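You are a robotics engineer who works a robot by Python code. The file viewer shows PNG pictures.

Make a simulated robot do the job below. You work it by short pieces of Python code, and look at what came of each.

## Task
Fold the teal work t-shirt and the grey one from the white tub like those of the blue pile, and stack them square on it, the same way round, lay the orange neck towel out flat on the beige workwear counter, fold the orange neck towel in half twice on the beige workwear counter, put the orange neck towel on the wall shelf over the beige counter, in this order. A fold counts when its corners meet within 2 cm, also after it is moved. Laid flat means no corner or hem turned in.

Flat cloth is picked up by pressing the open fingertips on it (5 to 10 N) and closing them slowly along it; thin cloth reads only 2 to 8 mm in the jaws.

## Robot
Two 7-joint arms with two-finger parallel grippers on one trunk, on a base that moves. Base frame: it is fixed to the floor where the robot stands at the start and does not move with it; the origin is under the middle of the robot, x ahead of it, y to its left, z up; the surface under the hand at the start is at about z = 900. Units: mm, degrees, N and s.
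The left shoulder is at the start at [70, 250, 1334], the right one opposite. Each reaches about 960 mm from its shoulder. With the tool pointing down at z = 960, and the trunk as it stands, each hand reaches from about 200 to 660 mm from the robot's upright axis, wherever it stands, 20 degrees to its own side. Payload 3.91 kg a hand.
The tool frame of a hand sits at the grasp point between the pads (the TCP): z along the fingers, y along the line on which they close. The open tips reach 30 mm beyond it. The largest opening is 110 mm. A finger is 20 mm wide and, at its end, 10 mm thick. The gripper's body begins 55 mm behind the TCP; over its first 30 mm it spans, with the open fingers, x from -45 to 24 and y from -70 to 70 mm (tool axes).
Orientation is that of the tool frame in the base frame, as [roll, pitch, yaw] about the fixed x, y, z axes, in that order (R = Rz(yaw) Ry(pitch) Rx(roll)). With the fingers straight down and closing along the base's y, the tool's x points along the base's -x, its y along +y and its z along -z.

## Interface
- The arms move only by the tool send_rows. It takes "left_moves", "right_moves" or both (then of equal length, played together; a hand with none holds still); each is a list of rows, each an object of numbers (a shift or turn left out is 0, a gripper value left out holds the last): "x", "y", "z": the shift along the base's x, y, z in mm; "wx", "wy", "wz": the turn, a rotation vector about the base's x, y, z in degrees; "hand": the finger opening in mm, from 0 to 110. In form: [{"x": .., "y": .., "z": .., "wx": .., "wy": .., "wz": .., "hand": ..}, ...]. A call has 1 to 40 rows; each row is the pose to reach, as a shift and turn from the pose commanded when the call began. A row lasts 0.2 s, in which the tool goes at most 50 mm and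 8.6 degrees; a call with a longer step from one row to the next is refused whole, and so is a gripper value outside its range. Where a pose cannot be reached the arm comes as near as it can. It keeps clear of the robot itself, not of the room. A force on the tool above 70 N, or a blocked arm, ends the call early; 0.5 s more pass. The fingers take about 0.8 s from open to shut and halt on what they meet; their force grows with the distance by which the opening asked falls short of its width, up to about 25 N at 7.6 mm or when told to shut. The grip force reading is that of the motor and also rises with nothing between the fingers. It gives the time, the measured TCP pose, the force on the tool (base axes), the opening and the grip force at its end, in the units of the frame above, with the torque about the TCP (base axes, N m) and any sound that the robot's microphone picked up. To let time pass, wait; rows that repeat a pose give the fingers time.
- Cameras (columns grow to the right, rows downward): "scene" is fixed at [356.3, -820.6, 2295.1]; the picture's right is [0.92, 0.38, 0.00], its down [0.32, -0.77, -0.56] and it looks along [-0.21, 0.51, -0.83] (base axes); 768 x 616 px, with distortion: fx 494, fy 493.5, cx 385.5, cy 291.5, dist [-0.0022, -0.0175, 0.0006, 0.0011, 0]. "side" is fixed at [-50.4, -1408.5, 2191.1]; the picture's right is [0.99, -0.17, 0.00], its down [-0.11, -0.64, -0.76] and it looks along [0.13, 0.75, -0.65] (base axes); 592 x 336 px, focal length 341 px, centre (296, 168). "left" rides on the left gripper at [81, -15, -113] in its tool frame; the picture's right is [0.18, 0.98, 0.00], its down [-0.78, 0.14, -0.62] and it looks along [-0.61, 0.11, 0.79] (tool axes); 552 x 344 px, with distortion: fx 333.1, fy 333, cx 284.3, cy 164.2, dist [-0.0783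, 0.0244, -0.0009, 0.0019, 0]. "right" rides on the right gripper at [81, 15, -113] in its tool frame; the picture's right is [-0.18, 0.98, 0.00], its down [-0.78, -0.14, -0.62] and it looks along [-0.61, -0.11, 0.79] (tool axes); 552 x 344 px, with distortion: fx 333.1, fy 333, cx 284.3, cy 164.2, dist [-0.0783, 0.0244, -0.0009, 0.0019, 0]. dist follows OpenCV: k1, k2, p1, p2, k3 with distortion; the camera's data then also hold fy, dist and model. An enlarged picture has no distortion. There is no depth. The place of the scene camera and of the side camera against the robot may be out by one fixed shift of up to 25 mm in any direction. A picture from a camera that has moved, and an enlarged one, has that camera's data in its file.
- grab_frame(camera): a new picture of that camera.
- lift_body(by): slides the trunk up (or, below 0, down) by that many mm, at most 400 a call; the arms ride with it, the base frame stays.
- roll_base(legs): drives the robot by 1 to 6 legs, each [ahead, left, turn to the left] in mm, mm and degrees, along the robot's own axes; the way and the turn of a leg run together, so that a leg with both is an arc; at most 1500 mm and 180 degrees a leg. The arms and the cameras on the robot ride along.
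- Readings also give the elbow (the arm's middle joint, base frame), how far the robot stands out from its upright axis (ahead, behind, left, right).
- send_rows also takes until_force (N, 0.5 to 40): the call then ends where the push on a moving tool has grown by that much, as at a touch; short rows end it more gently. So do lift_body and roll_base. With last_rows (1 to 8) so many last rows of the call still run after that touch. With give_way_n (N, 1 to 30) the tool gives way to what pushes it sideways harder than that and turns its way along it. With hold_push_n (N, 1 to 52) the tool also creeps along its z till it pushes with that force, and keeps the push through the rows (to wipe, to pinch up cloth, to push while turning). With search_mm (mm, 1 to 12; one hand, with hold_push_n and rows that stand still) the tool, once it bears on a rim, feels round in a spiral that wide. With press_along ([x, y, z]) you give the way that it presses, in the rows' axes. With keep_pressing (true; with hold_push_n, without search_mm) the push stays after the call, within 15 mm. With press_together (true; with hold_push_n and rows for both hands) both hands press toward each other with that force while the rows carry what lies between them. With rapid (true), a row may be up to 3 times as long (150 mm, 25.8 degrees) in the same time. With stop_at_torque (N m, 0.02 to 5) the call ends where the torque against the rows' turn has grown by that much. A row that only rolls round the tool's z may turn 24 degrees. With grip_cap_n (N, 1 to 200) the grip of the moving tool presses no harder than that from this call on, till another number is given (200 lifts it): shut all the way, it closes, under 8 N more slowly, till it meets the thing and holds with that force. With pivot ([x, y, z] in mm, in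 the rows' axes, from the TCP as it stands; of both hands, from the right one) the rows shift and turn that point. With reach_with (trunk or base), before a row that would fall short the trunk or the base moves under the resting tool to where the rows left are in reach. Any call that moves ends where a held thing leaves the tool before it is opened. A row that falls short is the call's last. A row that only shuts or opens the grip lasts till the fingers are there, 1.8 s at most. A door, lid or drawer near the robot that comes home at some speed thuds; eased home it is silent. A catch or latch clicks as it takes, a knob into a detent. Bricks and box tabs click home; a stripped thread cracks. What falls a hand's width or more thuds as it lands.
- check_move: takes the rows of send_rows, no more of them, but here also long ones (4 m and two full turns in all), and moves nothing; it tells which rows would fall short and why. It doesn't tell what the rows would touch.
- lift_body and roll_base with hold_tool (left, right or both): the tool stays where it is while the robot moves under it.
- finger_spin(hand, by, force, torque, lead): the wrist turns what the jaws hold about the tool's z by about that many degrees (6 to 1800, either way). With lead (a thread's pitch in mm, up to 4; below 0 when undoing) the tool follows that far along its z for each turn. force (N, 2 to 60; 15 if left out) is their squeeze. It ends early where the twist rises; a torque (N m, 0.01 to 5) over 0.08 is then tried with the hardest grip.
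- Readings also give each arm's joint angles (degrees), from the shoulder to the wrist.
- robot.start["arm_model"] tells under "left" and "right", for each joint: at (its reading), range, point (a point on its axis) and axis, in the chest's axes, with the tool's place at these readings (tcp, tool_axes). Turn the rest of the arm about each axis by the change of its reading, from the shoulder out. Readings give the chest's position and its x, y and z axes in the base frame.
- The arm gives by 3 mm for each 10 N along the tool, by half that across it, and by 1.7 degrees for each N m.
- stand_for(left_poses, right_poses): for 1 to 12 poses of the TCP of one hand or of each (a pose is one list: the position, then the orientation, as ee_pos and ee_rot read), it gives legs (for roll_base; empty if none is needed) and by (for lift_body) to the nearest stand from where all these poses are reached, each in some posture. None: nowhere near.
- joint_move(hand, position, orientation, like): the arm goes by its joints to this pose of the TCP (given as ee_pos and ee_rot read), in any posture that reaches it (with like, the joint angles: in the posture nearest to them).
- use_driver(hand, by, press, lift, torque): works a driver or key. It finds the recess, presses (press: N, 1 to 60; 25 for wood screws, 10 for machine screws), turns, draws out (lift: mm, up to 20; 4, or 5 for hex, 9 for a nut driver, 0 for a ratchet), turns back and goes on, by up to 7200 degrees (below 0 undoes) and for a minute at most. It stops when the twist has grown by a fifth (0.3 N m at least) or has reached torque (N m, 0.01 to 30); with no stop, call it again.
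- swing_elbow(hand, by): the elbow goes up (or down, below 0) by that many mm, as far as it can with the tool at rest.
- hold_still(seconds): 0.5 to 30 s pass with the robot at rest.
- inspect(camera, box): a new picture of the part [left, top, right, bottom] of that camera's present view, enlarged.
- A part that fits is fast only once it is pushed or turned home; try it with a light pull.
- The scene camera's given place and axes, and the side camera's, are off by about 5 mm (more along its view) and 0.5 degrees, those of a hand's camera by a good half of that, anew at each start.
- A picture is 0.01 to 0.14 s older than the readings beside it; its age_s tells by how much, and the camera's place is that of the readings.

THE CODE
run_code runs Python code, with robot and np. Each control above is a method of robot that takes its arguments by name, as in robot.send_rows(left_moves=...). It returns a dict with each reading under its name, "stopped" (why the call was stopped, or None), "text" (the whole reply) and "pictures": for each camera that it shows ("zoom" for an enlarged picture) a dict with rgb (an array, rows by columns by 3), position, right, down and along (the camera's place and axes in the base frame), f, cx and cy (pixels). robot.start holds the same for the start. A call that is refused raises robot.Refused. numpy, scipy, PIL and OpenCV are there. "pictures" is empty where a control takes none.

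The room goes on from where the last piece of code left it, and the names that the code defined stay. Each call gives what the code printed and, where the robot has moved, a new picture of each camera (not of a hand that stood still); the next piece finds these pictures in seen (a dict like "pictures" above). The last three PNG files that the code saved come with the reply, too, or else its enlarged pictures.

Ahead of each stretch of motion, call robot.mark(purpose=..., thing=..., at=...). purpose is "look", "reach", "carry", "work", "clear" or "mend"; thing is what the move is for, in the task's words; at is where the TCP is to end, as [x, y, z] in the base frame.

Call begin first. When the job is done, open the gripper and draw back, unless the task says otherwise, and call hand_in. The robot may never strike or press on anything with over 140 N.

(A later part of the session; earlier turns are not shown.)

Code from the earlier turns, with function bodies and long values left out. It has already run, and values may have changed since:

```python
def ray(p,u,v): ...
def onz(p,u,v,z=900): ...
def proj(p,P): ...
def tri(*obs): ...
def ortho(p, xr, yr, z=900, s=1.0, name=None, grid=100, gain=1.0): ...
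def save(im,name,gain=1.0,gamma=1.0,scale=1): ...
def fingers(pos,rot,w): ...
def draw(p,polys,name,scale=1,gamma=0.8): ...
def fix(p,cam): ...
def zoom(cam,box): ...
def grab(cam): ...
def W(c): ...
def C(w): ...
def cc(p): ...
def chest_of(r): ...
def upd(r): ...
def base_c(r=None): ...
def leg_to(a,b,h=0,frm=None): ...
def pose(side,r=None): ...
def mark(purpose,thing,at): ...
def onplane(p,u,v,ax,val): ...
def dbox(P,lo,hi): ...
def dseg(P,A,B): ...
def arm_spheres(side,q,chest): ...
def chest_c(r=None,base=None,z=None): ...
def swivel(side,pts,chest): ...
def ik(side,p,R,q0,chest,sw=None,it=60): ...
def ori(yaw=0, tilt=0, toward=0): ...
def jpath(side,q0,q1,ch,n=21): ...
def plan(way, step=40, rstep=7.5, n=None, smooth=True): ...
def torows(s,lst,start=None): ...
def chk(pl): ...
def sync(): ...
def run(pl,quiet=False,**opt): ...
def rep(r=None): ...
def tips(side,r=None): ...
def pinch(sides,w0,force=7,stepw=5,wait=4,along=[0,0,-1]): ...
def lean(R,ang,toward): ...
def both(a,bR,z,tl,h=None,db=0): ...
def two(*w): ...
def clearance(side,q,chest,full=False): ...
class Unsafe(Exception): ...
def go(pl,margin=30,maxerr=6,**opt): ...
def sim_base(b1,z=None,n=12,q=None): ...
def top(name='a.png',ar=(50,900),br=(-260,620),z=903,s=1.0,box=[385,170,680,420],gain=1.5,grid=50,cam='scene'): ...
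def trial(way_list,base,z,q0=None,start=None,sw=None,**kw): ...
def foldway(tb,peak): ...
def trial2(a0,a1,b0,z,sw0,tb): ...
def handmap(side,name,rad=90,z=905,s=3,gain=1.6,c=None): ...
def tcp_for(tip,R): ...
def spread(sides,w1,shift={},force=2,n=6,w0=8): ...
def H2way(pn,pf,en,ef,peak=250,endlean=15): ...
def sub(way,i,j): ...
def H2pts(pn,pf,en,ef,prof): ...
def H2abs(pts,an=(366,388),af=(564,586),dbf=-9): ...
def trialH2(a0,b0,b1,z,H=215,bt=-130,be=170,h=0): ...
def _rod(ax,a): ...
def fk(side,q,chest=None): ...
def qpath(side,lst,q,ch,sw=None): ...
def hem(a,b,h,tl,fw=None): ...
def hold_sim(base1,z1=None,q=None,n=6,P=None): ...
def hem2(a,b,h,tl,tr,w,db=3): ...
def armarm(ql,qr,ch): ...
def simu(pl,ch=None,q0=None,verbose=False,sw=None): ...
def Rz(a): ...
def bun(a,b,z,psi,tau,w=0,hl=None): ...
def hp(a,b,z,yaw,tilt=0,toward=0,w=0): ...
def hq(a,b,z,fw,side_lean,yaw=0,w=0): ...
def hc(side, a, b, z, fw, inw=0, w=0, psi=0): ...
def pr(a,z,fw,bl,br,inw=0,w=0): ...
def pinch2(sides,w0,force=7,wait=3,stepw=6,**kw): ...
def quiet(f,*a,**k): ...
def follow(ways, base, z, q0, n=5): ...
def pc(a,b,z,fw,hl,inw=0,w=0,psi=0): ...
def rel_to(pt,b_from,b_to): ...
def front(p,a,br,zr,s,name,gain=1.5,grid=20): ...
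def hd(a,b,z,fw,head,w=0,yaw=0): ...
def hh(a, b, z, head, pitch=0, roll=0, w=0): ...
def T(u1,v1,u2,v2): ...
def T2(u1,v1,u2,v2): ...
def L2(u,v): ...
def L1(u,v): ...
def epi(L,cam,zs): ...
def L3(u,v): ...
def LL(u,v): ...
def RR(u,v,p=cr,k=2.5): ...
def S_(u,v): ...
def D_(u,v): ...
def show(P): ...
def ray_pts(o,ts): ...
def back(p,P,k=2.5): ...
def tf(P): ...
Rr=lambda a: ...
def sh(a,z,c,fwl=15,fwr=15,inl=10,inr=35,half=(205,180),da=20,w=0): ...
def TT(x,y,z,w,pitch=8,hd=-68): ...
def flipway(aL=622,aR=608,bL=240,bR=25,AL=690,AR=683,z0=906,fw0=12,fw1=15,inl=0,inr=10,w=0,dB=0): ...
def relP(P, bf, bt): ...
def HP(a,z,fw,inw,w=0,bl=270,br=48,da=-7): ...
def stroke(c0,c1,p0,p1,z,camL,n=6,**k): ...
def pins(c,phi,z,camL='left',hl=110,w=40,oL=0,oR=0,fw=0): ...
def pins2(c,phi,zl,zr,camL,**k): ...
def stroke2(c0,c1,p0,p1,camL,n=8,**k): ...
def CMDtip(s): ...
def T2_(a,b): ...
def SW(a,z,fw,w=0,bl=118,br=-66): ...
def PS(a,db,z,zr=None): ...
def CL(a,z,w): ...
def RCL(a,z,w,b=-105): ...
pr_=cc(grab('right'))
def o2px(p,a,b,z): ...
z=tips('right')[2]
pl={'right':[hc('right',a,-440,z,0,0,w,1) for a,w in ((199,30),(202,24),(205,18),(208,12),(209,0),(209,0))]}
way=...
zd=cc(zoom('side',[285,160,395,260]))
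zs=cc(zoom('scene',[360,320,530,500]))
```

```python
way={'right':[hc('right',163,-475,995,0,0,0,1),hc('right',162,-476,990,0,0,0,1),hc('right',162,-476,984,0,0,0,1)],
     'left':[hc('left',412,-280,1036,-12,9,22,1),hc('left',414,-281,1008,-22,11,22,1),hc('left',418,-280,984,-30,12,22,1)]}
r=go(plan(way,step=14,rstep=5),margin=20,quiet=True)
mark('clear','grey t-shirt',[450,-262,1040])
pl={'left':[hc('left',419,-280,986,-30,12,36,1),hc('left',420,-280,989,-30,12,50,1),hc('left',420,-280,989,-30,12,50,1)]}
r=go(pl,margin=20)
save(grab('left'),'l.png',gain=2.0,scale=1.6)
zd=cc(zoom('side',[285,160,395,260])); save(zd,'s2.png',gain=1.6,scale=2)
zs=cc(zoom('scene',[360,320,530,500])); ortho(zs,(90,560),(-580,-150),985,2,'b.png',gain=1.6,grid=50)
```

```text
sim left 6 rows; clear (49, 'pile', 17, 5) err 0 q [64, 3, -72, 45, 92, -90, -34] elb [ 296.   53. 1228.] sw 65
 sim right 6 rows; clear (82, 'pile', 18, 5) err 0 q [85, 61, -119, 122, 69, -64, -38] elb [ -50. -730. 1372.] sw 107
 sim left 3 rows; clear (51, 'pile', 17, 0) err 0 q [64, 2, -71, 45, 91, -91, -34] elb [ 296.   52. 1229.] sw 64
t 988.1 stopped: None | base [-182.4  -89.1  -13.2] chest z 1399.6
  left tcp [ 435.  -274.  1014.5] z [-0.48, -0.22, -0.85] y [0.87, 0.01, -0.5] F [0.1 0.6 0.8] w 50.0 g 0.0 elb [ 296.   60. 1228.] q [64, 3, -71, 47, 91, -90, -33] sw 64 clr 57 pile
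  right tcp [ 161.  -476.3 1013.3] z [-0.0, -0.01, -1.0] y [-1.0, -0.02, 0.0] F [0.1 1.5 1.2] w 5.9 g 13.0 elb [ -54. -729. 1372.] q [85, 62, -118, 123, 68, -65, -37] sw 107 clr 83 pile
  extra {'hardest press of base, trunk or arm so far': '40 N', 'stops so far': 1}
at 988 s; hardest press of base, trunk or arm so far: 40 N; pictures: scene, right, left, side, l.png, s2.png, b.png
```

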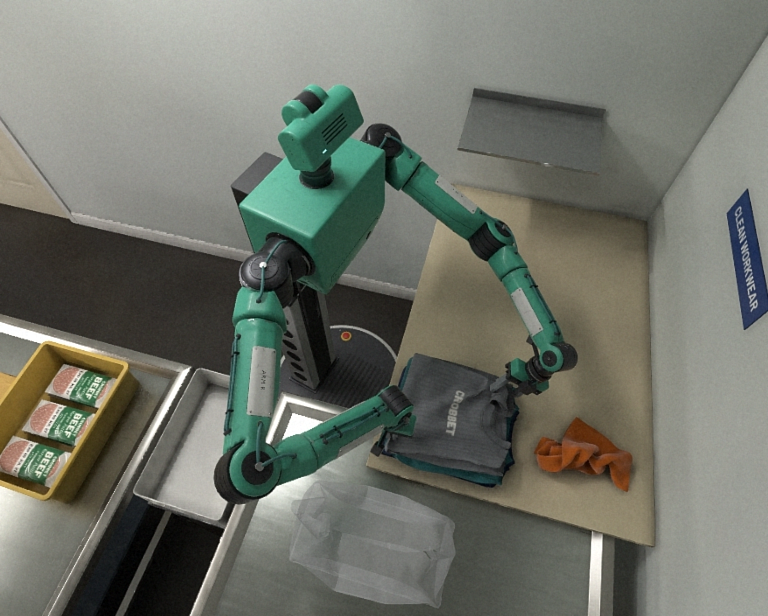

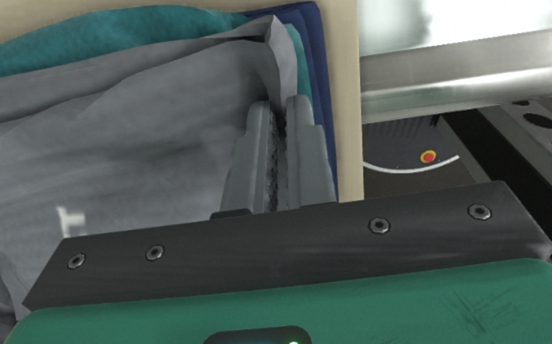

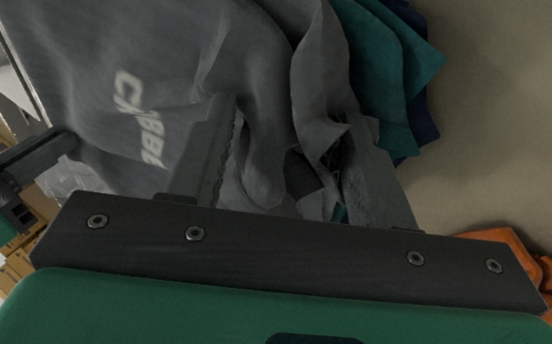

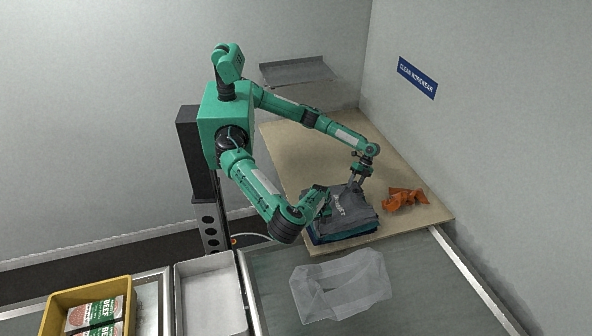

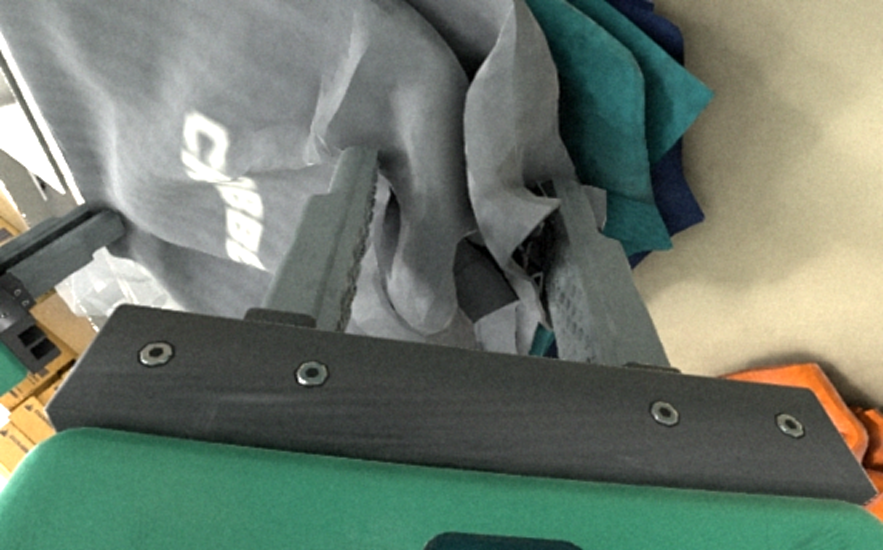

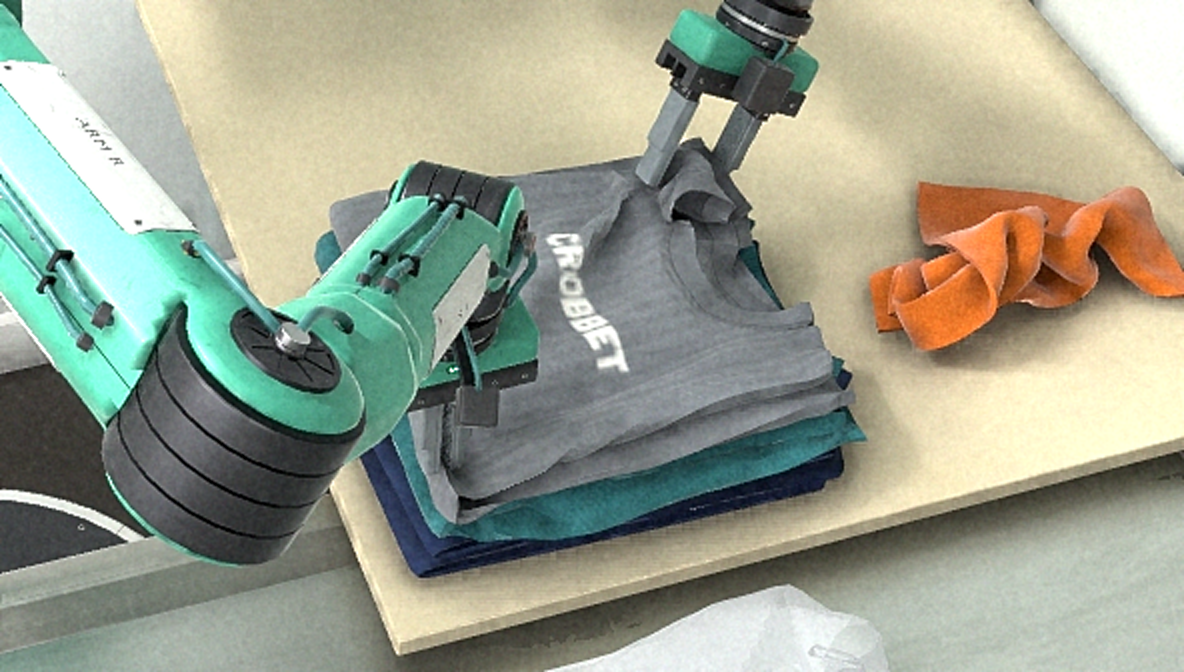

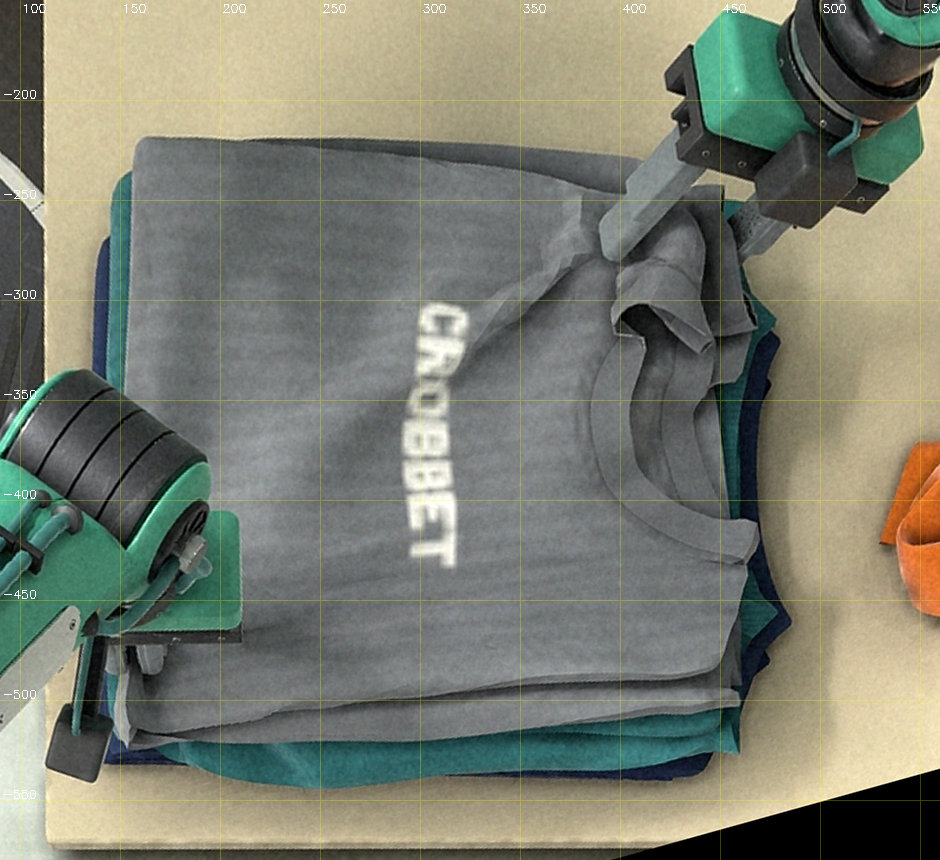

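```python
r=go(plan({'left':[hc('left',436,-266,991,-24,12,52,1),hc('left',458,-252,997,-14,10,54,1)]},step=10,rstep=4),margin=20,maxerr=8)
save(grab('left'),'l.png',gain=2.0,scale=1.6)
zd=cc(zoom('side',[285,160,395,260])); save(zd,'s2.png',gain=1.6,scale=2)
zs=cc(zoom('scene',[360,320,530,500])); ortho(zs,(90,560),(-580,-150),985,2,'b.png',gain=1.6,grid=50)
```

```text
sim left 5 rows; clear (59, 'pile', 17, 0) err 0 q [66, 9, -75, 58, 81, -84, -29] elb [ 310.   97. 1242.] sw 69
t 989.8 stopped: None | base [-182.4  -89.1  -13.2] chest z 1399.0
  left tcp [ 464.9 -245.9 1026. ] z [-0.24, -0.18, -0.96] y [0.97, 0.02, -0.25] F [-0.1  0.2  0.7] w 54.0 g 0.1 elb [ 310.  103. 1244.] q [66, 10, -76, 59, 82, -84, -28] sw 70 clr 88 pile
  right tcp [ 161.  -476.1 1013.4] z [-0.0, -0.01, -1.0] y [-1.0, -0.02, 0.0] F [0.3 1.5 1.6] w 5.9 g 12.9 elb [ -54. -729. 1372.] q [85, 62, -118, 123, 68, -65, -37] sw 107 clr 83 pile
  extra {'hardest press of base, trunk or arm so far': '40 N', 'stops so far': 1}
at 992 s; hardest press of base, trunk or arm so far: 40 N; pictures: scene, left, side, l.png, s2.png, b.png
```

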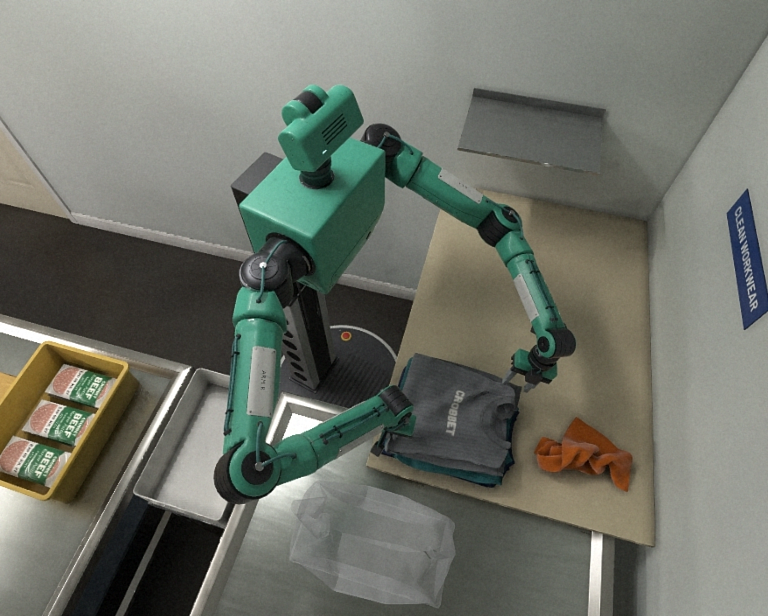

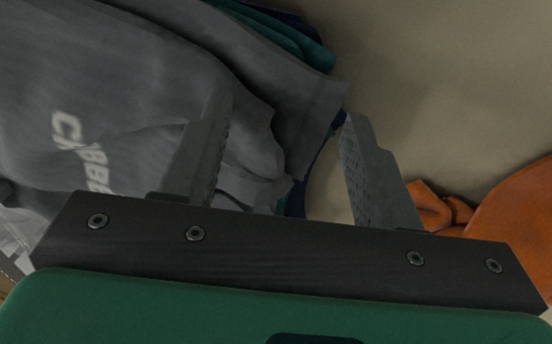

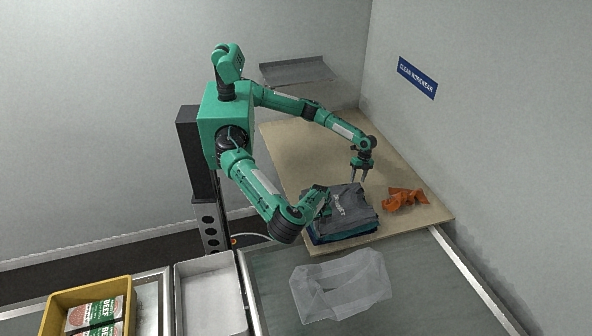

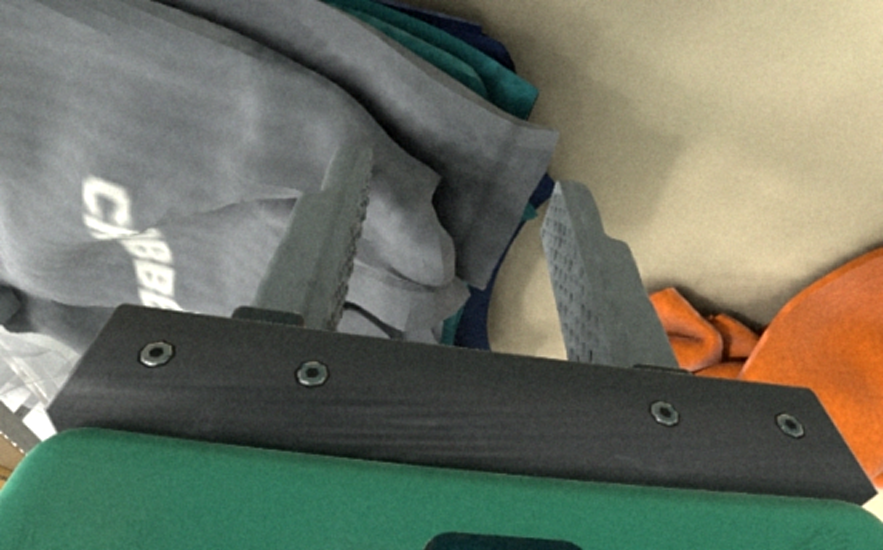

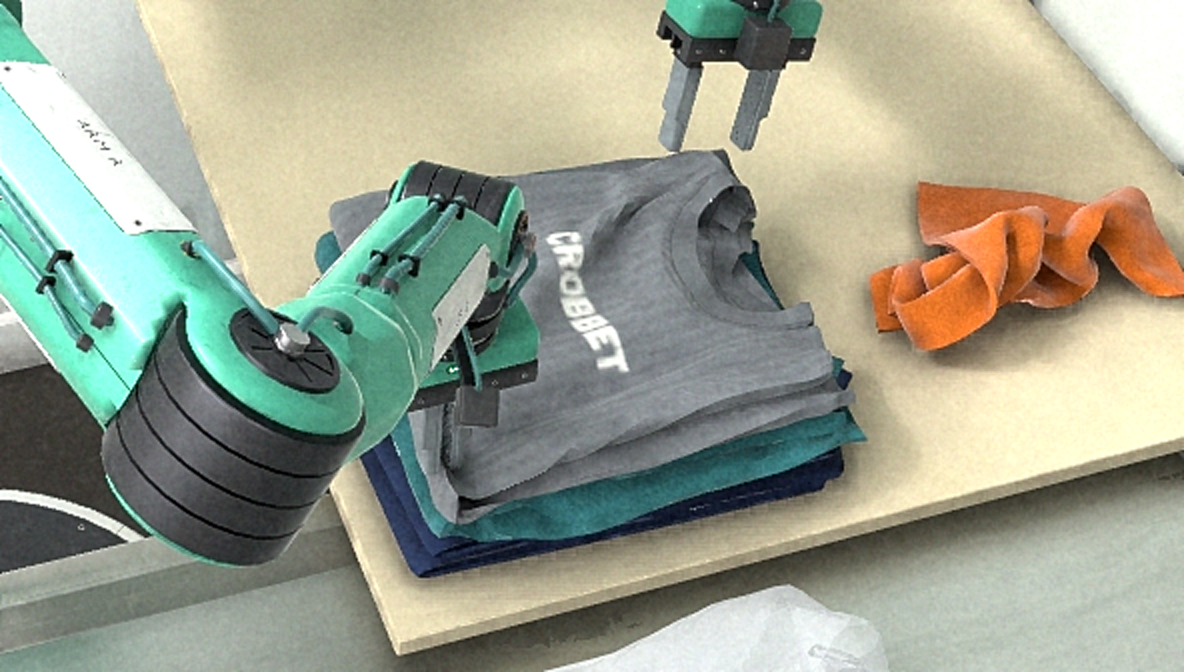

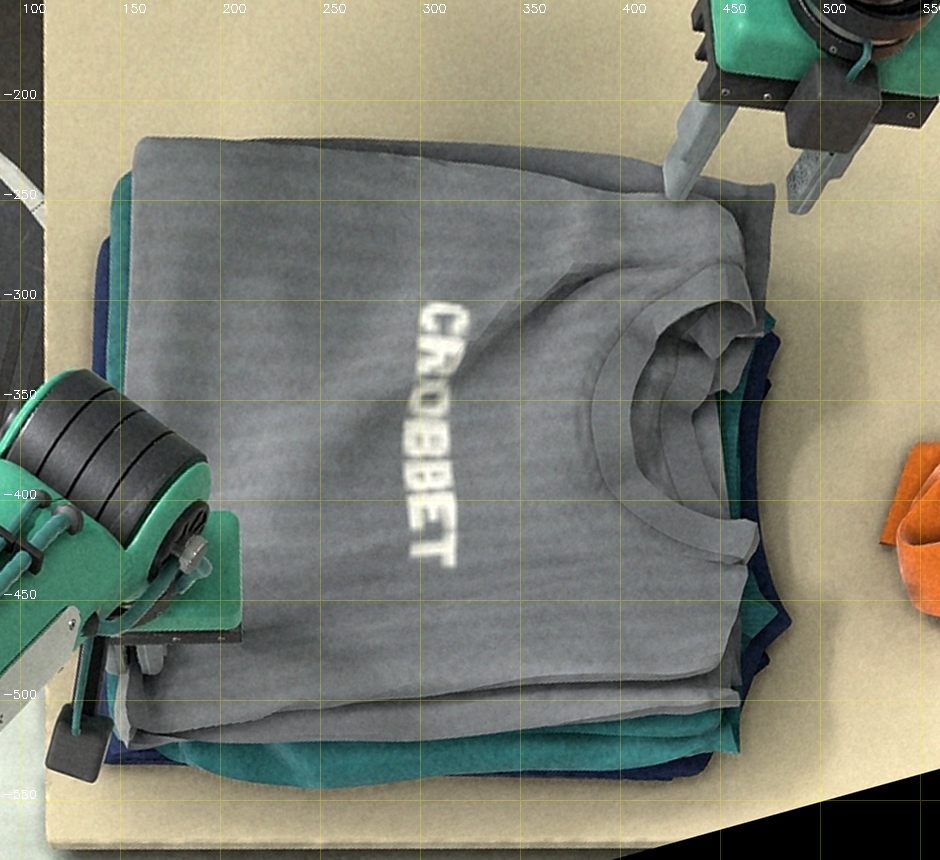

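```python
zl=cc(zoom('left',[170,20,380,230])); save(zl,'l.png',gain=2.4,scale=1.8)
zs2=cc(zoom('scene',[480,372,535,437])); save(zs2,'s.png',gain=1.9,scale=1.3)
zd2=cc(zoom('side',[335,172,380,212])); save(zd2,'s2.png',gain=1.8,scale=2)
print(zl['rgb'].shape,zs2['rgb'].shape,zd2['rgb'].shape)
```

```text
(347, 552, 3) (614, 768, 3) (336, 592, 3)
at 992 s; hardest press of base, trunk or arm so far: 40 N; pictures: l.png, s.png, s2.png
```

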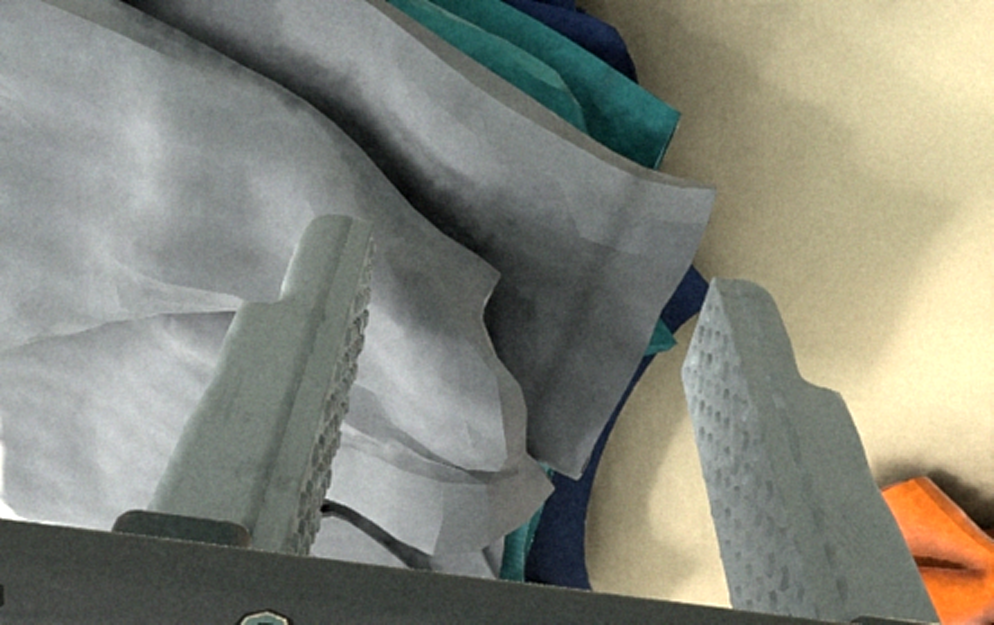

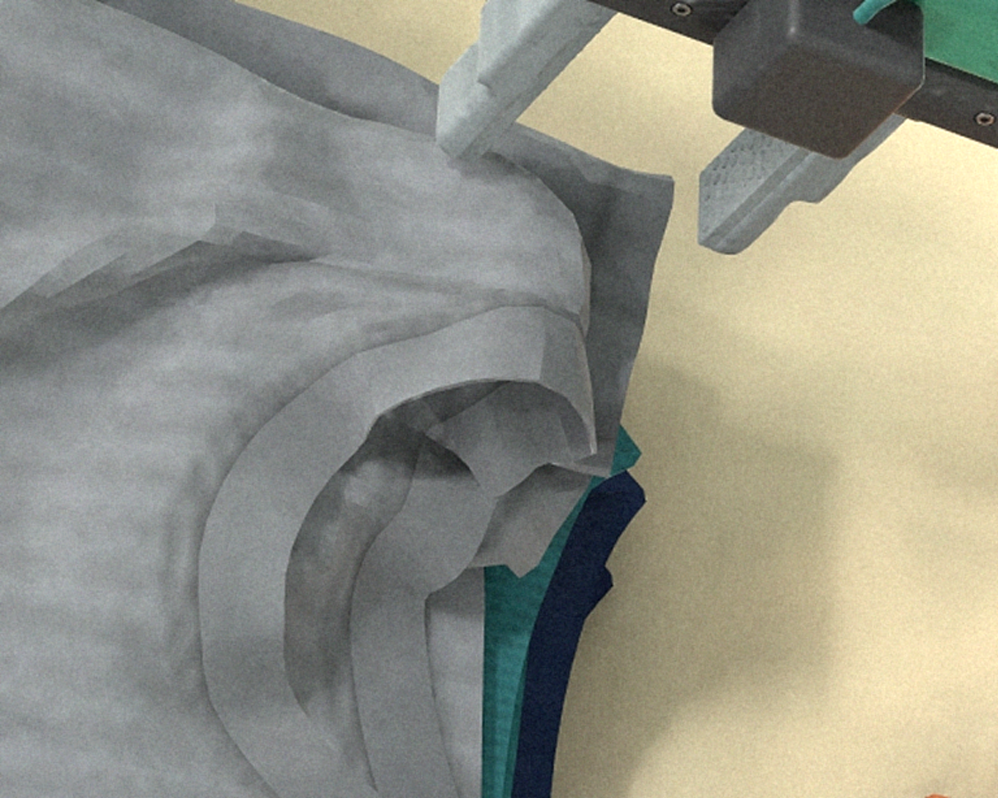

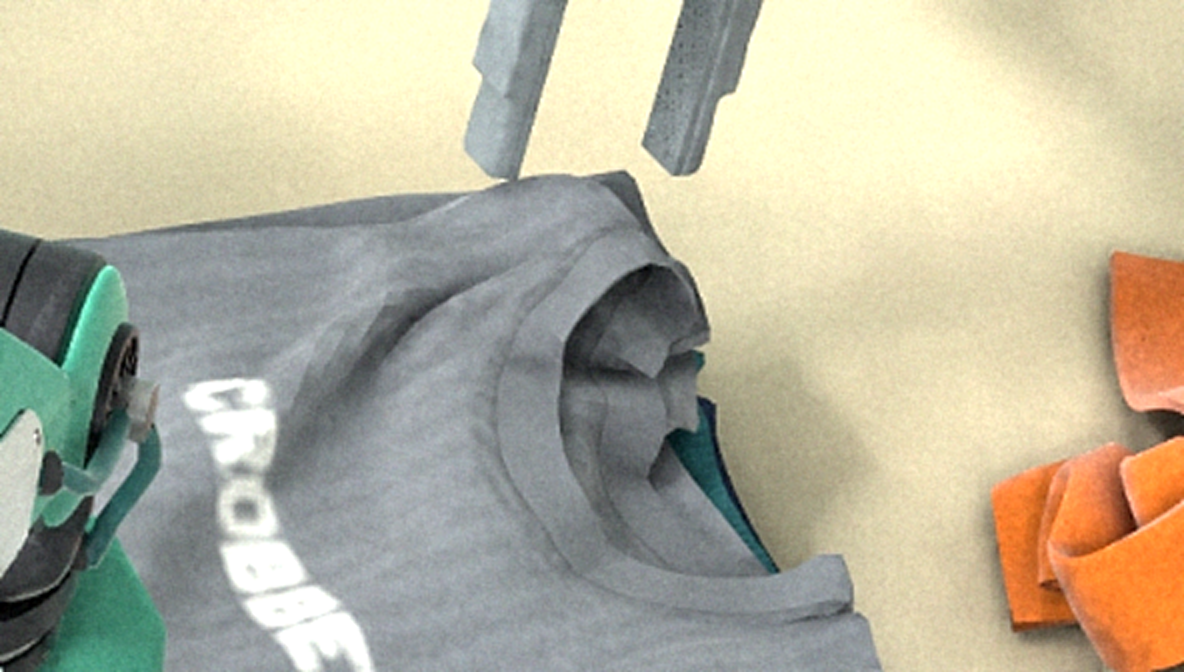

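```python
print('hem corner',tri((zl,716/1.8,188/1.8),(zs2,673/1.3,177/1.3),(zd2,627/2,171/2)))
print('neck tip',tri((zl,553/1.8,488/1.8),(zs2,595/1.3,452/1.3),(zd2,708/2,338/2)))
print('hem kink',tri((zl,578/1.8,478/1.8),(zs2,610/1.3,476/1.3)))
print('collar seam end',tri((zl,505/1.8,470/1.8),(zs2,540/1.3,310/1.3)), tri((zs2,540/1.3,310/1.3),(zd2,625/2,230/2)))
print('collar inner',tri((zl,435/1.8,553/1.8),(zs2,540/1.3,380/1.3)))
for z in (960,970,980,990): print(z,'shoulder corner',np.round(onz(zl,500/1.8,274/1.8,z)), np.round(np.array(proj(zs2,onz(zl,500/1.8,274/1.8,z))).ravel()*1.3))
```

```text
hem corner (array([ 482.3, -236.4,  971.3]), [0.49082225389235395, 3.083875971334962, 2.95457592522611])
neck tip (array([ 471.8, -315.6,  979.4]), [1.7602268325530273, 5.375283518307048, 4.472507174017677])
hem kink (array([ 475.7, -314.3,  976.3]), [2.1562537578449392, 2.1562537578449814])
collar seam end (array([ 456.2, -290.4, 1000.4]), [6.917963258525176, 6.917963258525004]) (array([ 449.9, -295.5, 1008.9]), [2.610408352121922, 2.610408352121939])
collar inner (array([ 452.3, -311.3, 1010.9]), [2.427552821538495, 2.4275528215386206])
960 shoulder corner [ 447. -279.  960.] [500. 330.]
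970 shoulder corner [ 449. -271.  970.] [521. 283.]
980 shoulder corner [ 450. -262.  980.] [541. 237.]
990 shoulder corner [ 452. -254.  990.] [562. 190.]
at 992 s; hardest press of base, trunk or arm so far: 40 N; pictures: none, as the robot has not moved
```

```python
mark('work','grey t-shirt',[455,-248,1012])
r=go(plan({'left':[hc('left',450,-262,1022,-8,6,20,1),hc('left',438,-277,1022,-4,3,0,1),hc('left',438,-277,1005,-3,2,0,1)]},step=14,rstep=4),margin=20,quiet=True)
r=go(plan({'left':[hc('left',439,-275,976,-3,2,0,1)]},step=8),margin=15,until_force=1.0)
print(tips('left'))
save(grab('left'),'l.png',gain=2.0,scale=1.6)
zs2=cc(zoom('scene',[480,372,535,437])); save(zs2,'s.png',gain=1.9,scale=1.3)
zd2=cc(zoom('side',[335,172,380,212])); save(zd2,'s2.png',gain=1.8,scale=2)
```

```text
sim left 5 rows; clear (101, 'pile', 17, 4) err 0 q [69, 6, -83, 65, 73, -85, -18] elb [ 314.   74. 1260.] sw 75
 sim left 4 rows; clear (72, 'pile', 17, 3) err 0 q [67, 6, -83, 63, 71, -83, -19] elb [ 308.   71. 1245.] sw 74
t 995.1 stopped: None | base [-182.4  -89.1  -13.2] chest z 1399.2
  left tcp [ 440.4 -272.9 1005.9] z [-0.05, -0.04, -1.0] y [1.0, 0.02, -0.05] F [0.4 0.6 1.2] w 0.0 g 19.3 elb [ 309.   78. 1248.] q [68, 6, -84, 64, 72, -82, -18] sw 75 clr 75 pile
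  right tcp [ 161.  -476.2 1013.3] z [-0.0, -0.01, -1.0] y [-1.0, -0.02, 0.0] F [0.2 1.4 1.2] w 5.9 g 12.5 elb [ -54. -729. 1372.] q [85, 62, -118, 123, 68, -65, -37] sw 107 clr 83 pile
  extra {'hardest press of base, trunk or arm so far': '40 N', 'stops so far': 1}
[ 438.9 -274.2  976. ]
at 998 s; hardest press of base, trunk or arm so far: 40 N; pictures: scene, left, side, l.png, s.png, s2.png
```

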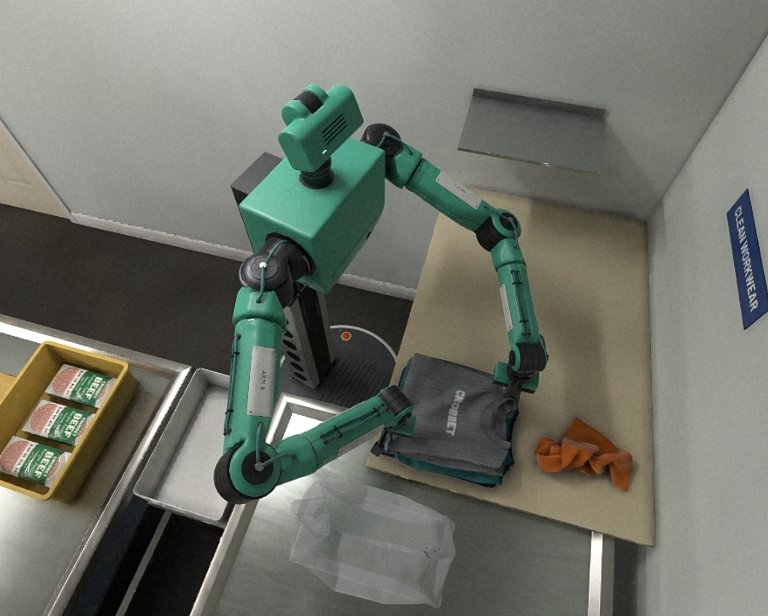

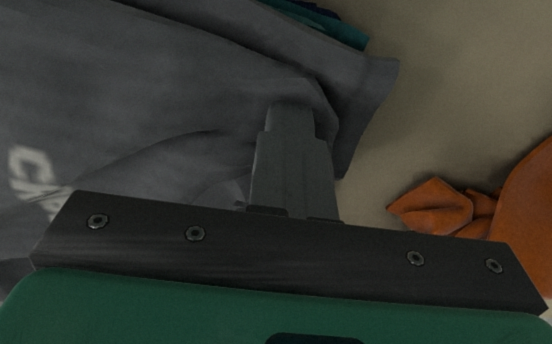

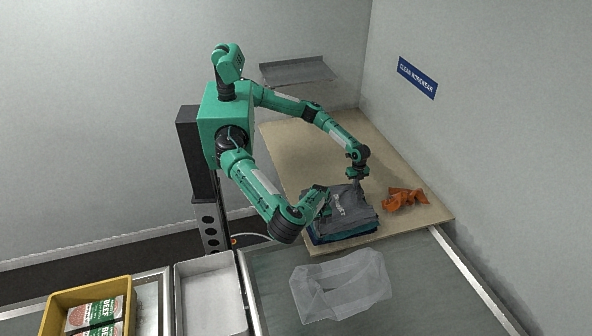

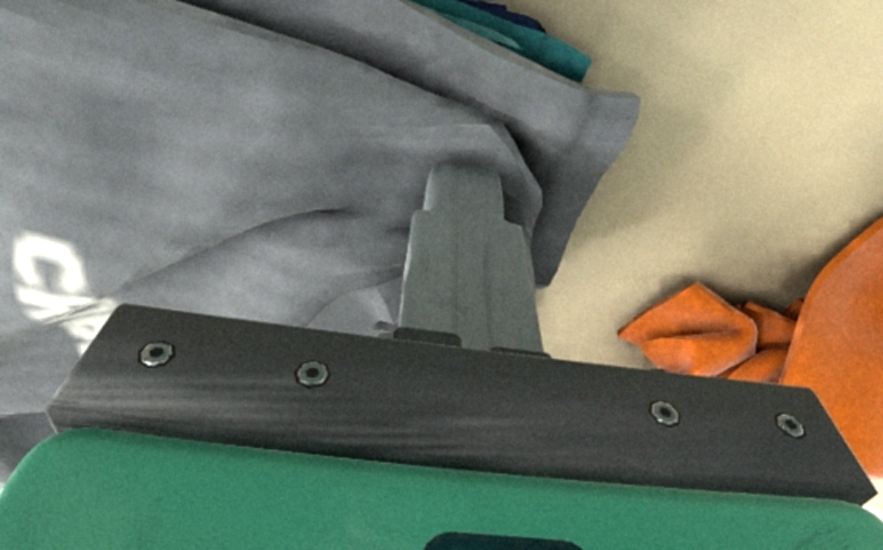

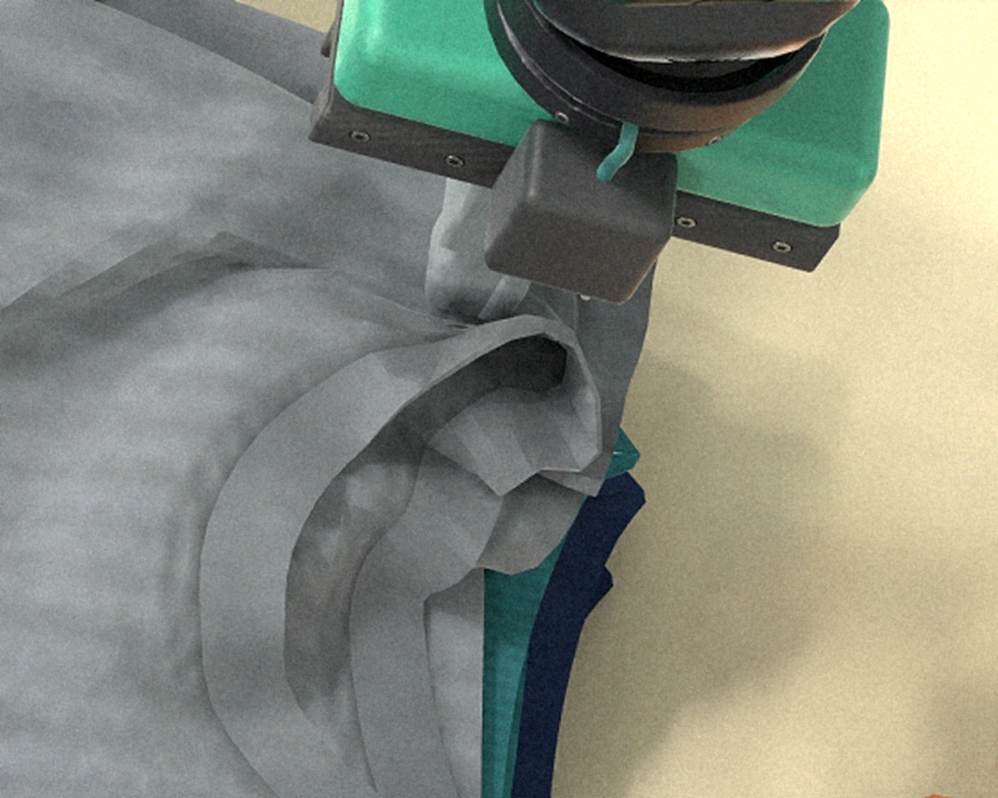

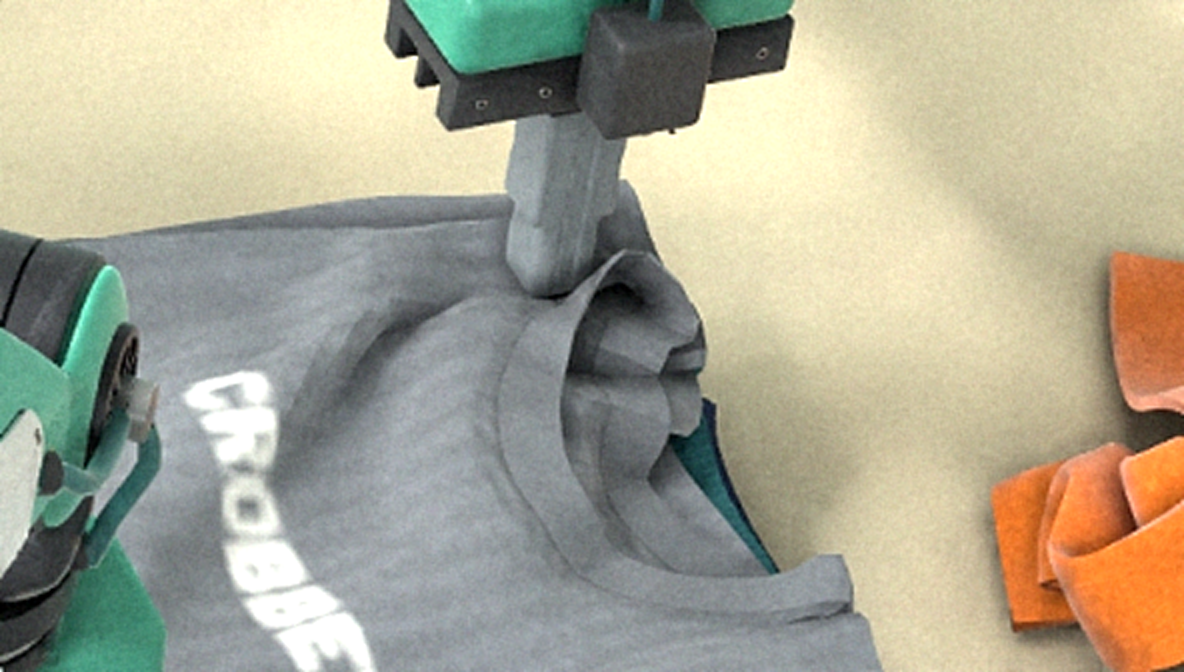

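```python
r=go(plan({'left':[hc('left',454,-247,974,-3,2,0,1)]},step=6),margin=15)
save(grab('left'),'l.png',gain=2.0,scale=1.6)
zs2=cc(zoom('scene',[480,372,535,437])); save(zs2,'s.png',gain=1.9,scale=1.3)
zs=cc(zoom('scene',[360,320,530,500])); ortho(zs,(90,560),(-580,-150),985,2,'b.png',gain=1.6,grid=50)
```

```text
sim left 6 rows; clear (70, 'pile', 17, 5) err 0 q [67, 9, -84, 64, 72, -82, -21] elb [ 312.   94. 1249.] sw 76
t 1001.6 stopped: None | base [-182.4  -89.1  -13.2] chest z 1399.2
  left tcp [ 456.3 -245.8 1004.2] z [-0.05, -0.03, -1.0] y [1.0, 0.02, -0.05] F [-0.3  0.2  1. ] w 0.0 g 19.8 elb [ 311.   97. 1248.] q [67, 9, -83, 65, 72, -82, -20] sw 76 clr 73 pile
  right tcp [ 161.  -476.2 1013.4] z [-0.0, -0.01, -1.0] y [-1.0, -0.02, 0.0] F [0.6 1.5 1.2] w 5.9 g 12.6 elb [ -54. -729. 1372.] q [85, 62, -118, 123, 68, -65, -37] sw 107 clr 83 pile
  extra {'hardest press of base, trunk or arm so far': '40 N', 'stops so far': 1}
at 1005 s; hardest press of base, trunk or arm so far: 40 N; pictures: scene, left, side, l.png, s.png, b.png
```

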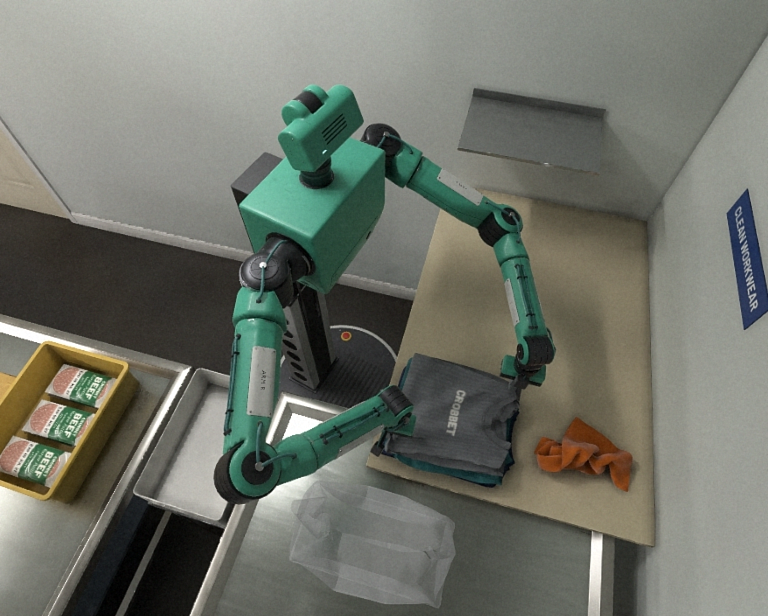

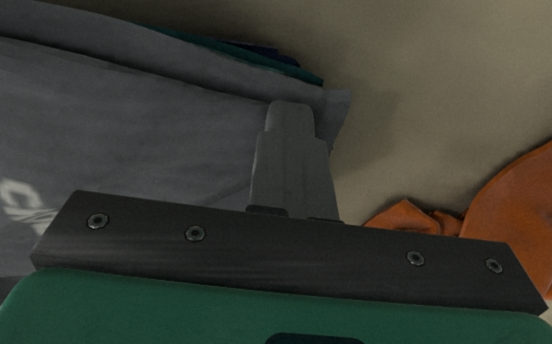

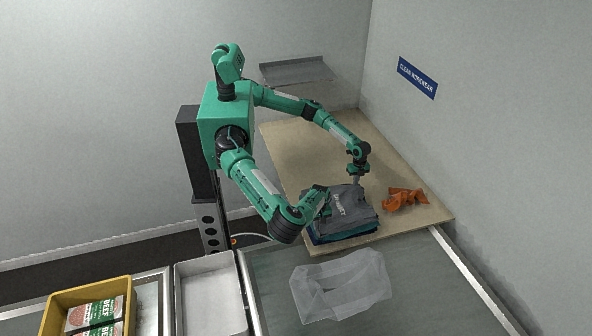

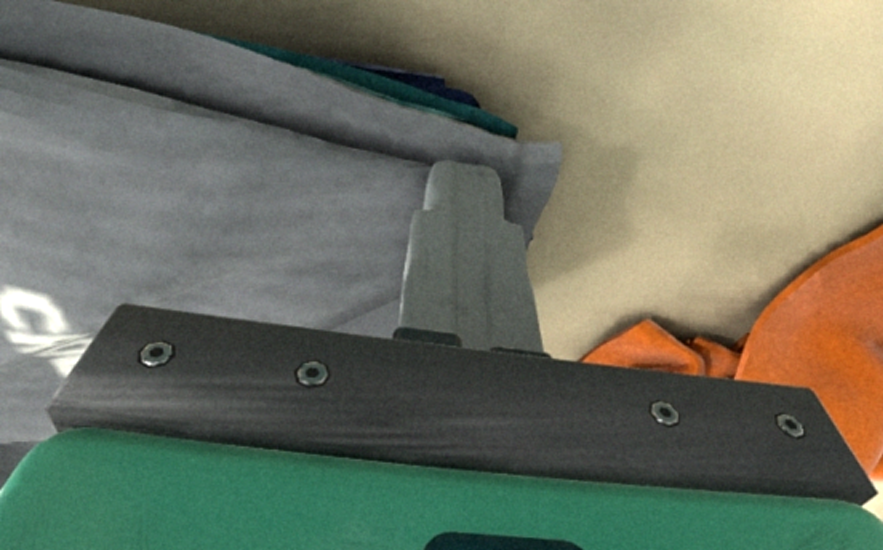

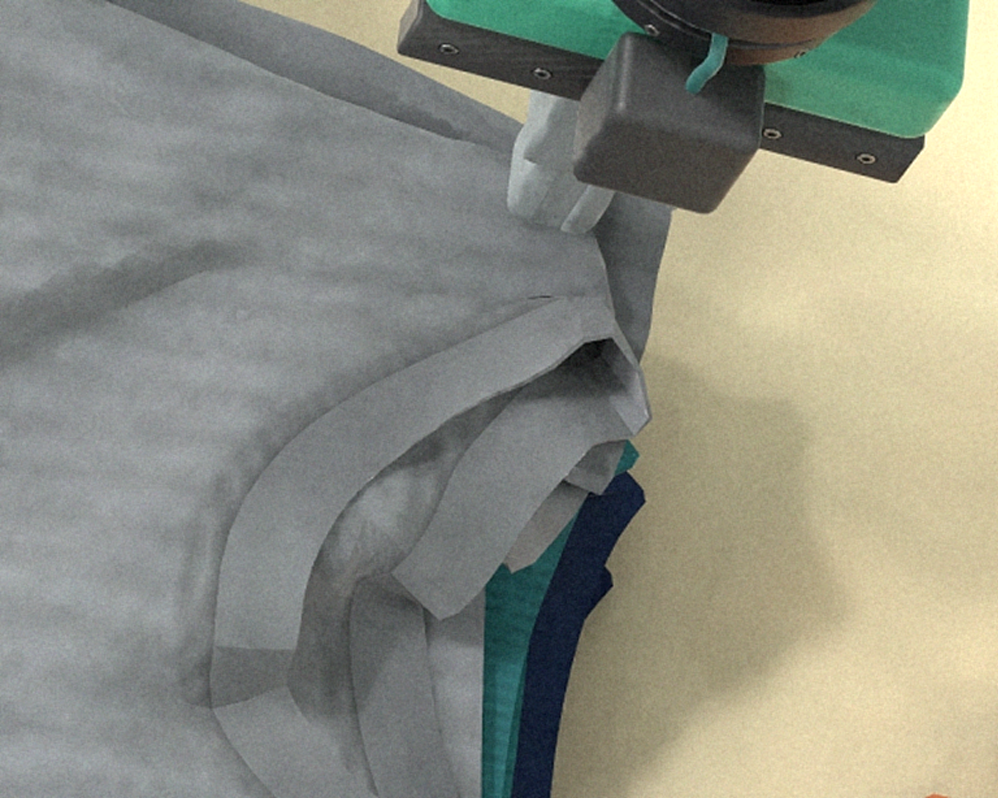

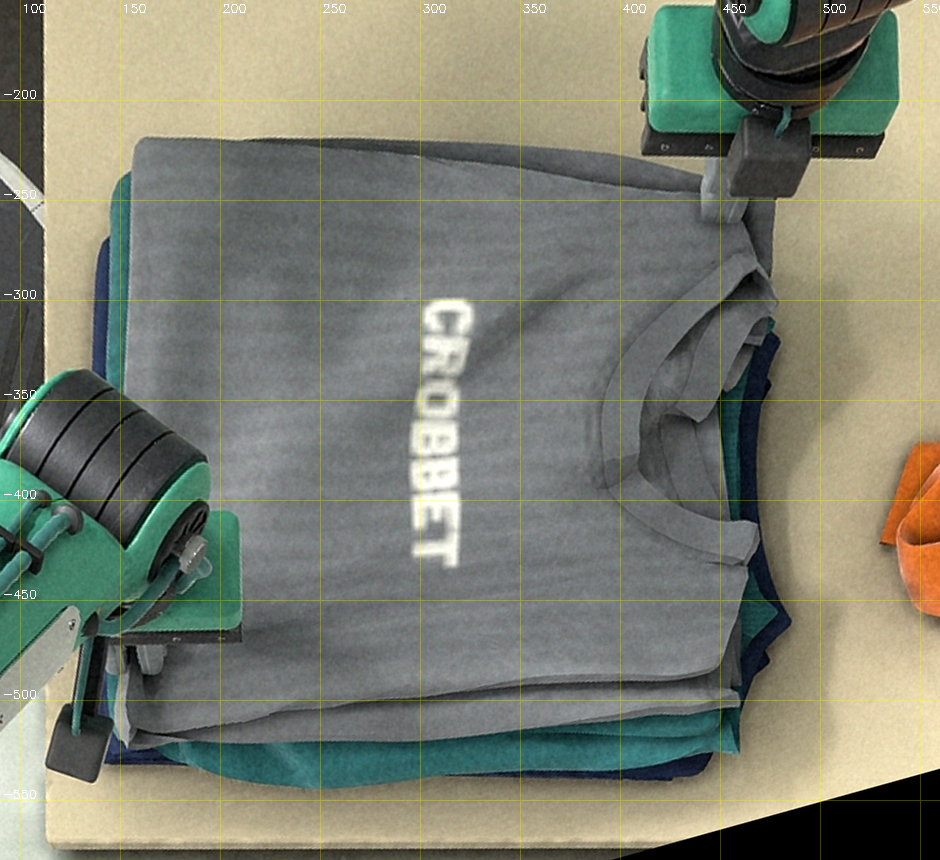

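```python
r=go(plan({'left':[hc('left',461,-240,974,-3,2,0,1),hc('left',463,-237,990,-3,2,0,1),hc('left',490,-215,1045,0,2,20,1)]},step=12),margin=15)
zl=cc(grab('left')); save(zl,'l.png',gain=2.0,scale=1.8)
zs2=cc(zoom('scene',[480,372,535,437])); save(zs2,'s.png',gain=1.9,scale=1.3)
zs=cc(zoom('scene',[360,320,530,500])); ortho(zs,(90,560),(-580,-150),980,2,'b.png',gain=1.6,grid=50)
```

```text
sim left 8 rows; clear (71, 'pile', 17, 0) err 0 q [73, 14, -81, 68, 73, -86, -22] elb [ 328.  125. 1285.] sw 77
t 1006.9 stopped: None | base [-182.4  -89.1  -13.2] chest z 1399.2
  left tcp [ 489.1 -214.3 1075.2] z [0.0, -0.03, -1.0] y [1.0, 0.01, 0.0] F [-0.1  0.3  0.5] w 20.0 g 0.1 elb [ 326.  129. 1283.] q [72, 14, -80, 70, 73, -87, -22] sw 76 clr 141 shelf
  right tcp [ 161.  -476.3 1013.3] z [-0.0, -0.01, -1.0] y [-1.0, -0.02, 0.0] F [0.3 1.5 1.1] w 5.9 g 12.6 elb [ -54. -729. 1372.] q [85, 62, -118, 123, 68, -65, -37] sw 107 clr 83 pile
  extra {'hardest press of base, trunk or arm so far': '40 N', 'stops so far': 1}
at 1007 s; hardest press of base, trunk or arm so far: 40 N; pictures: scene, left, side, l.png, s.png, b.png
```

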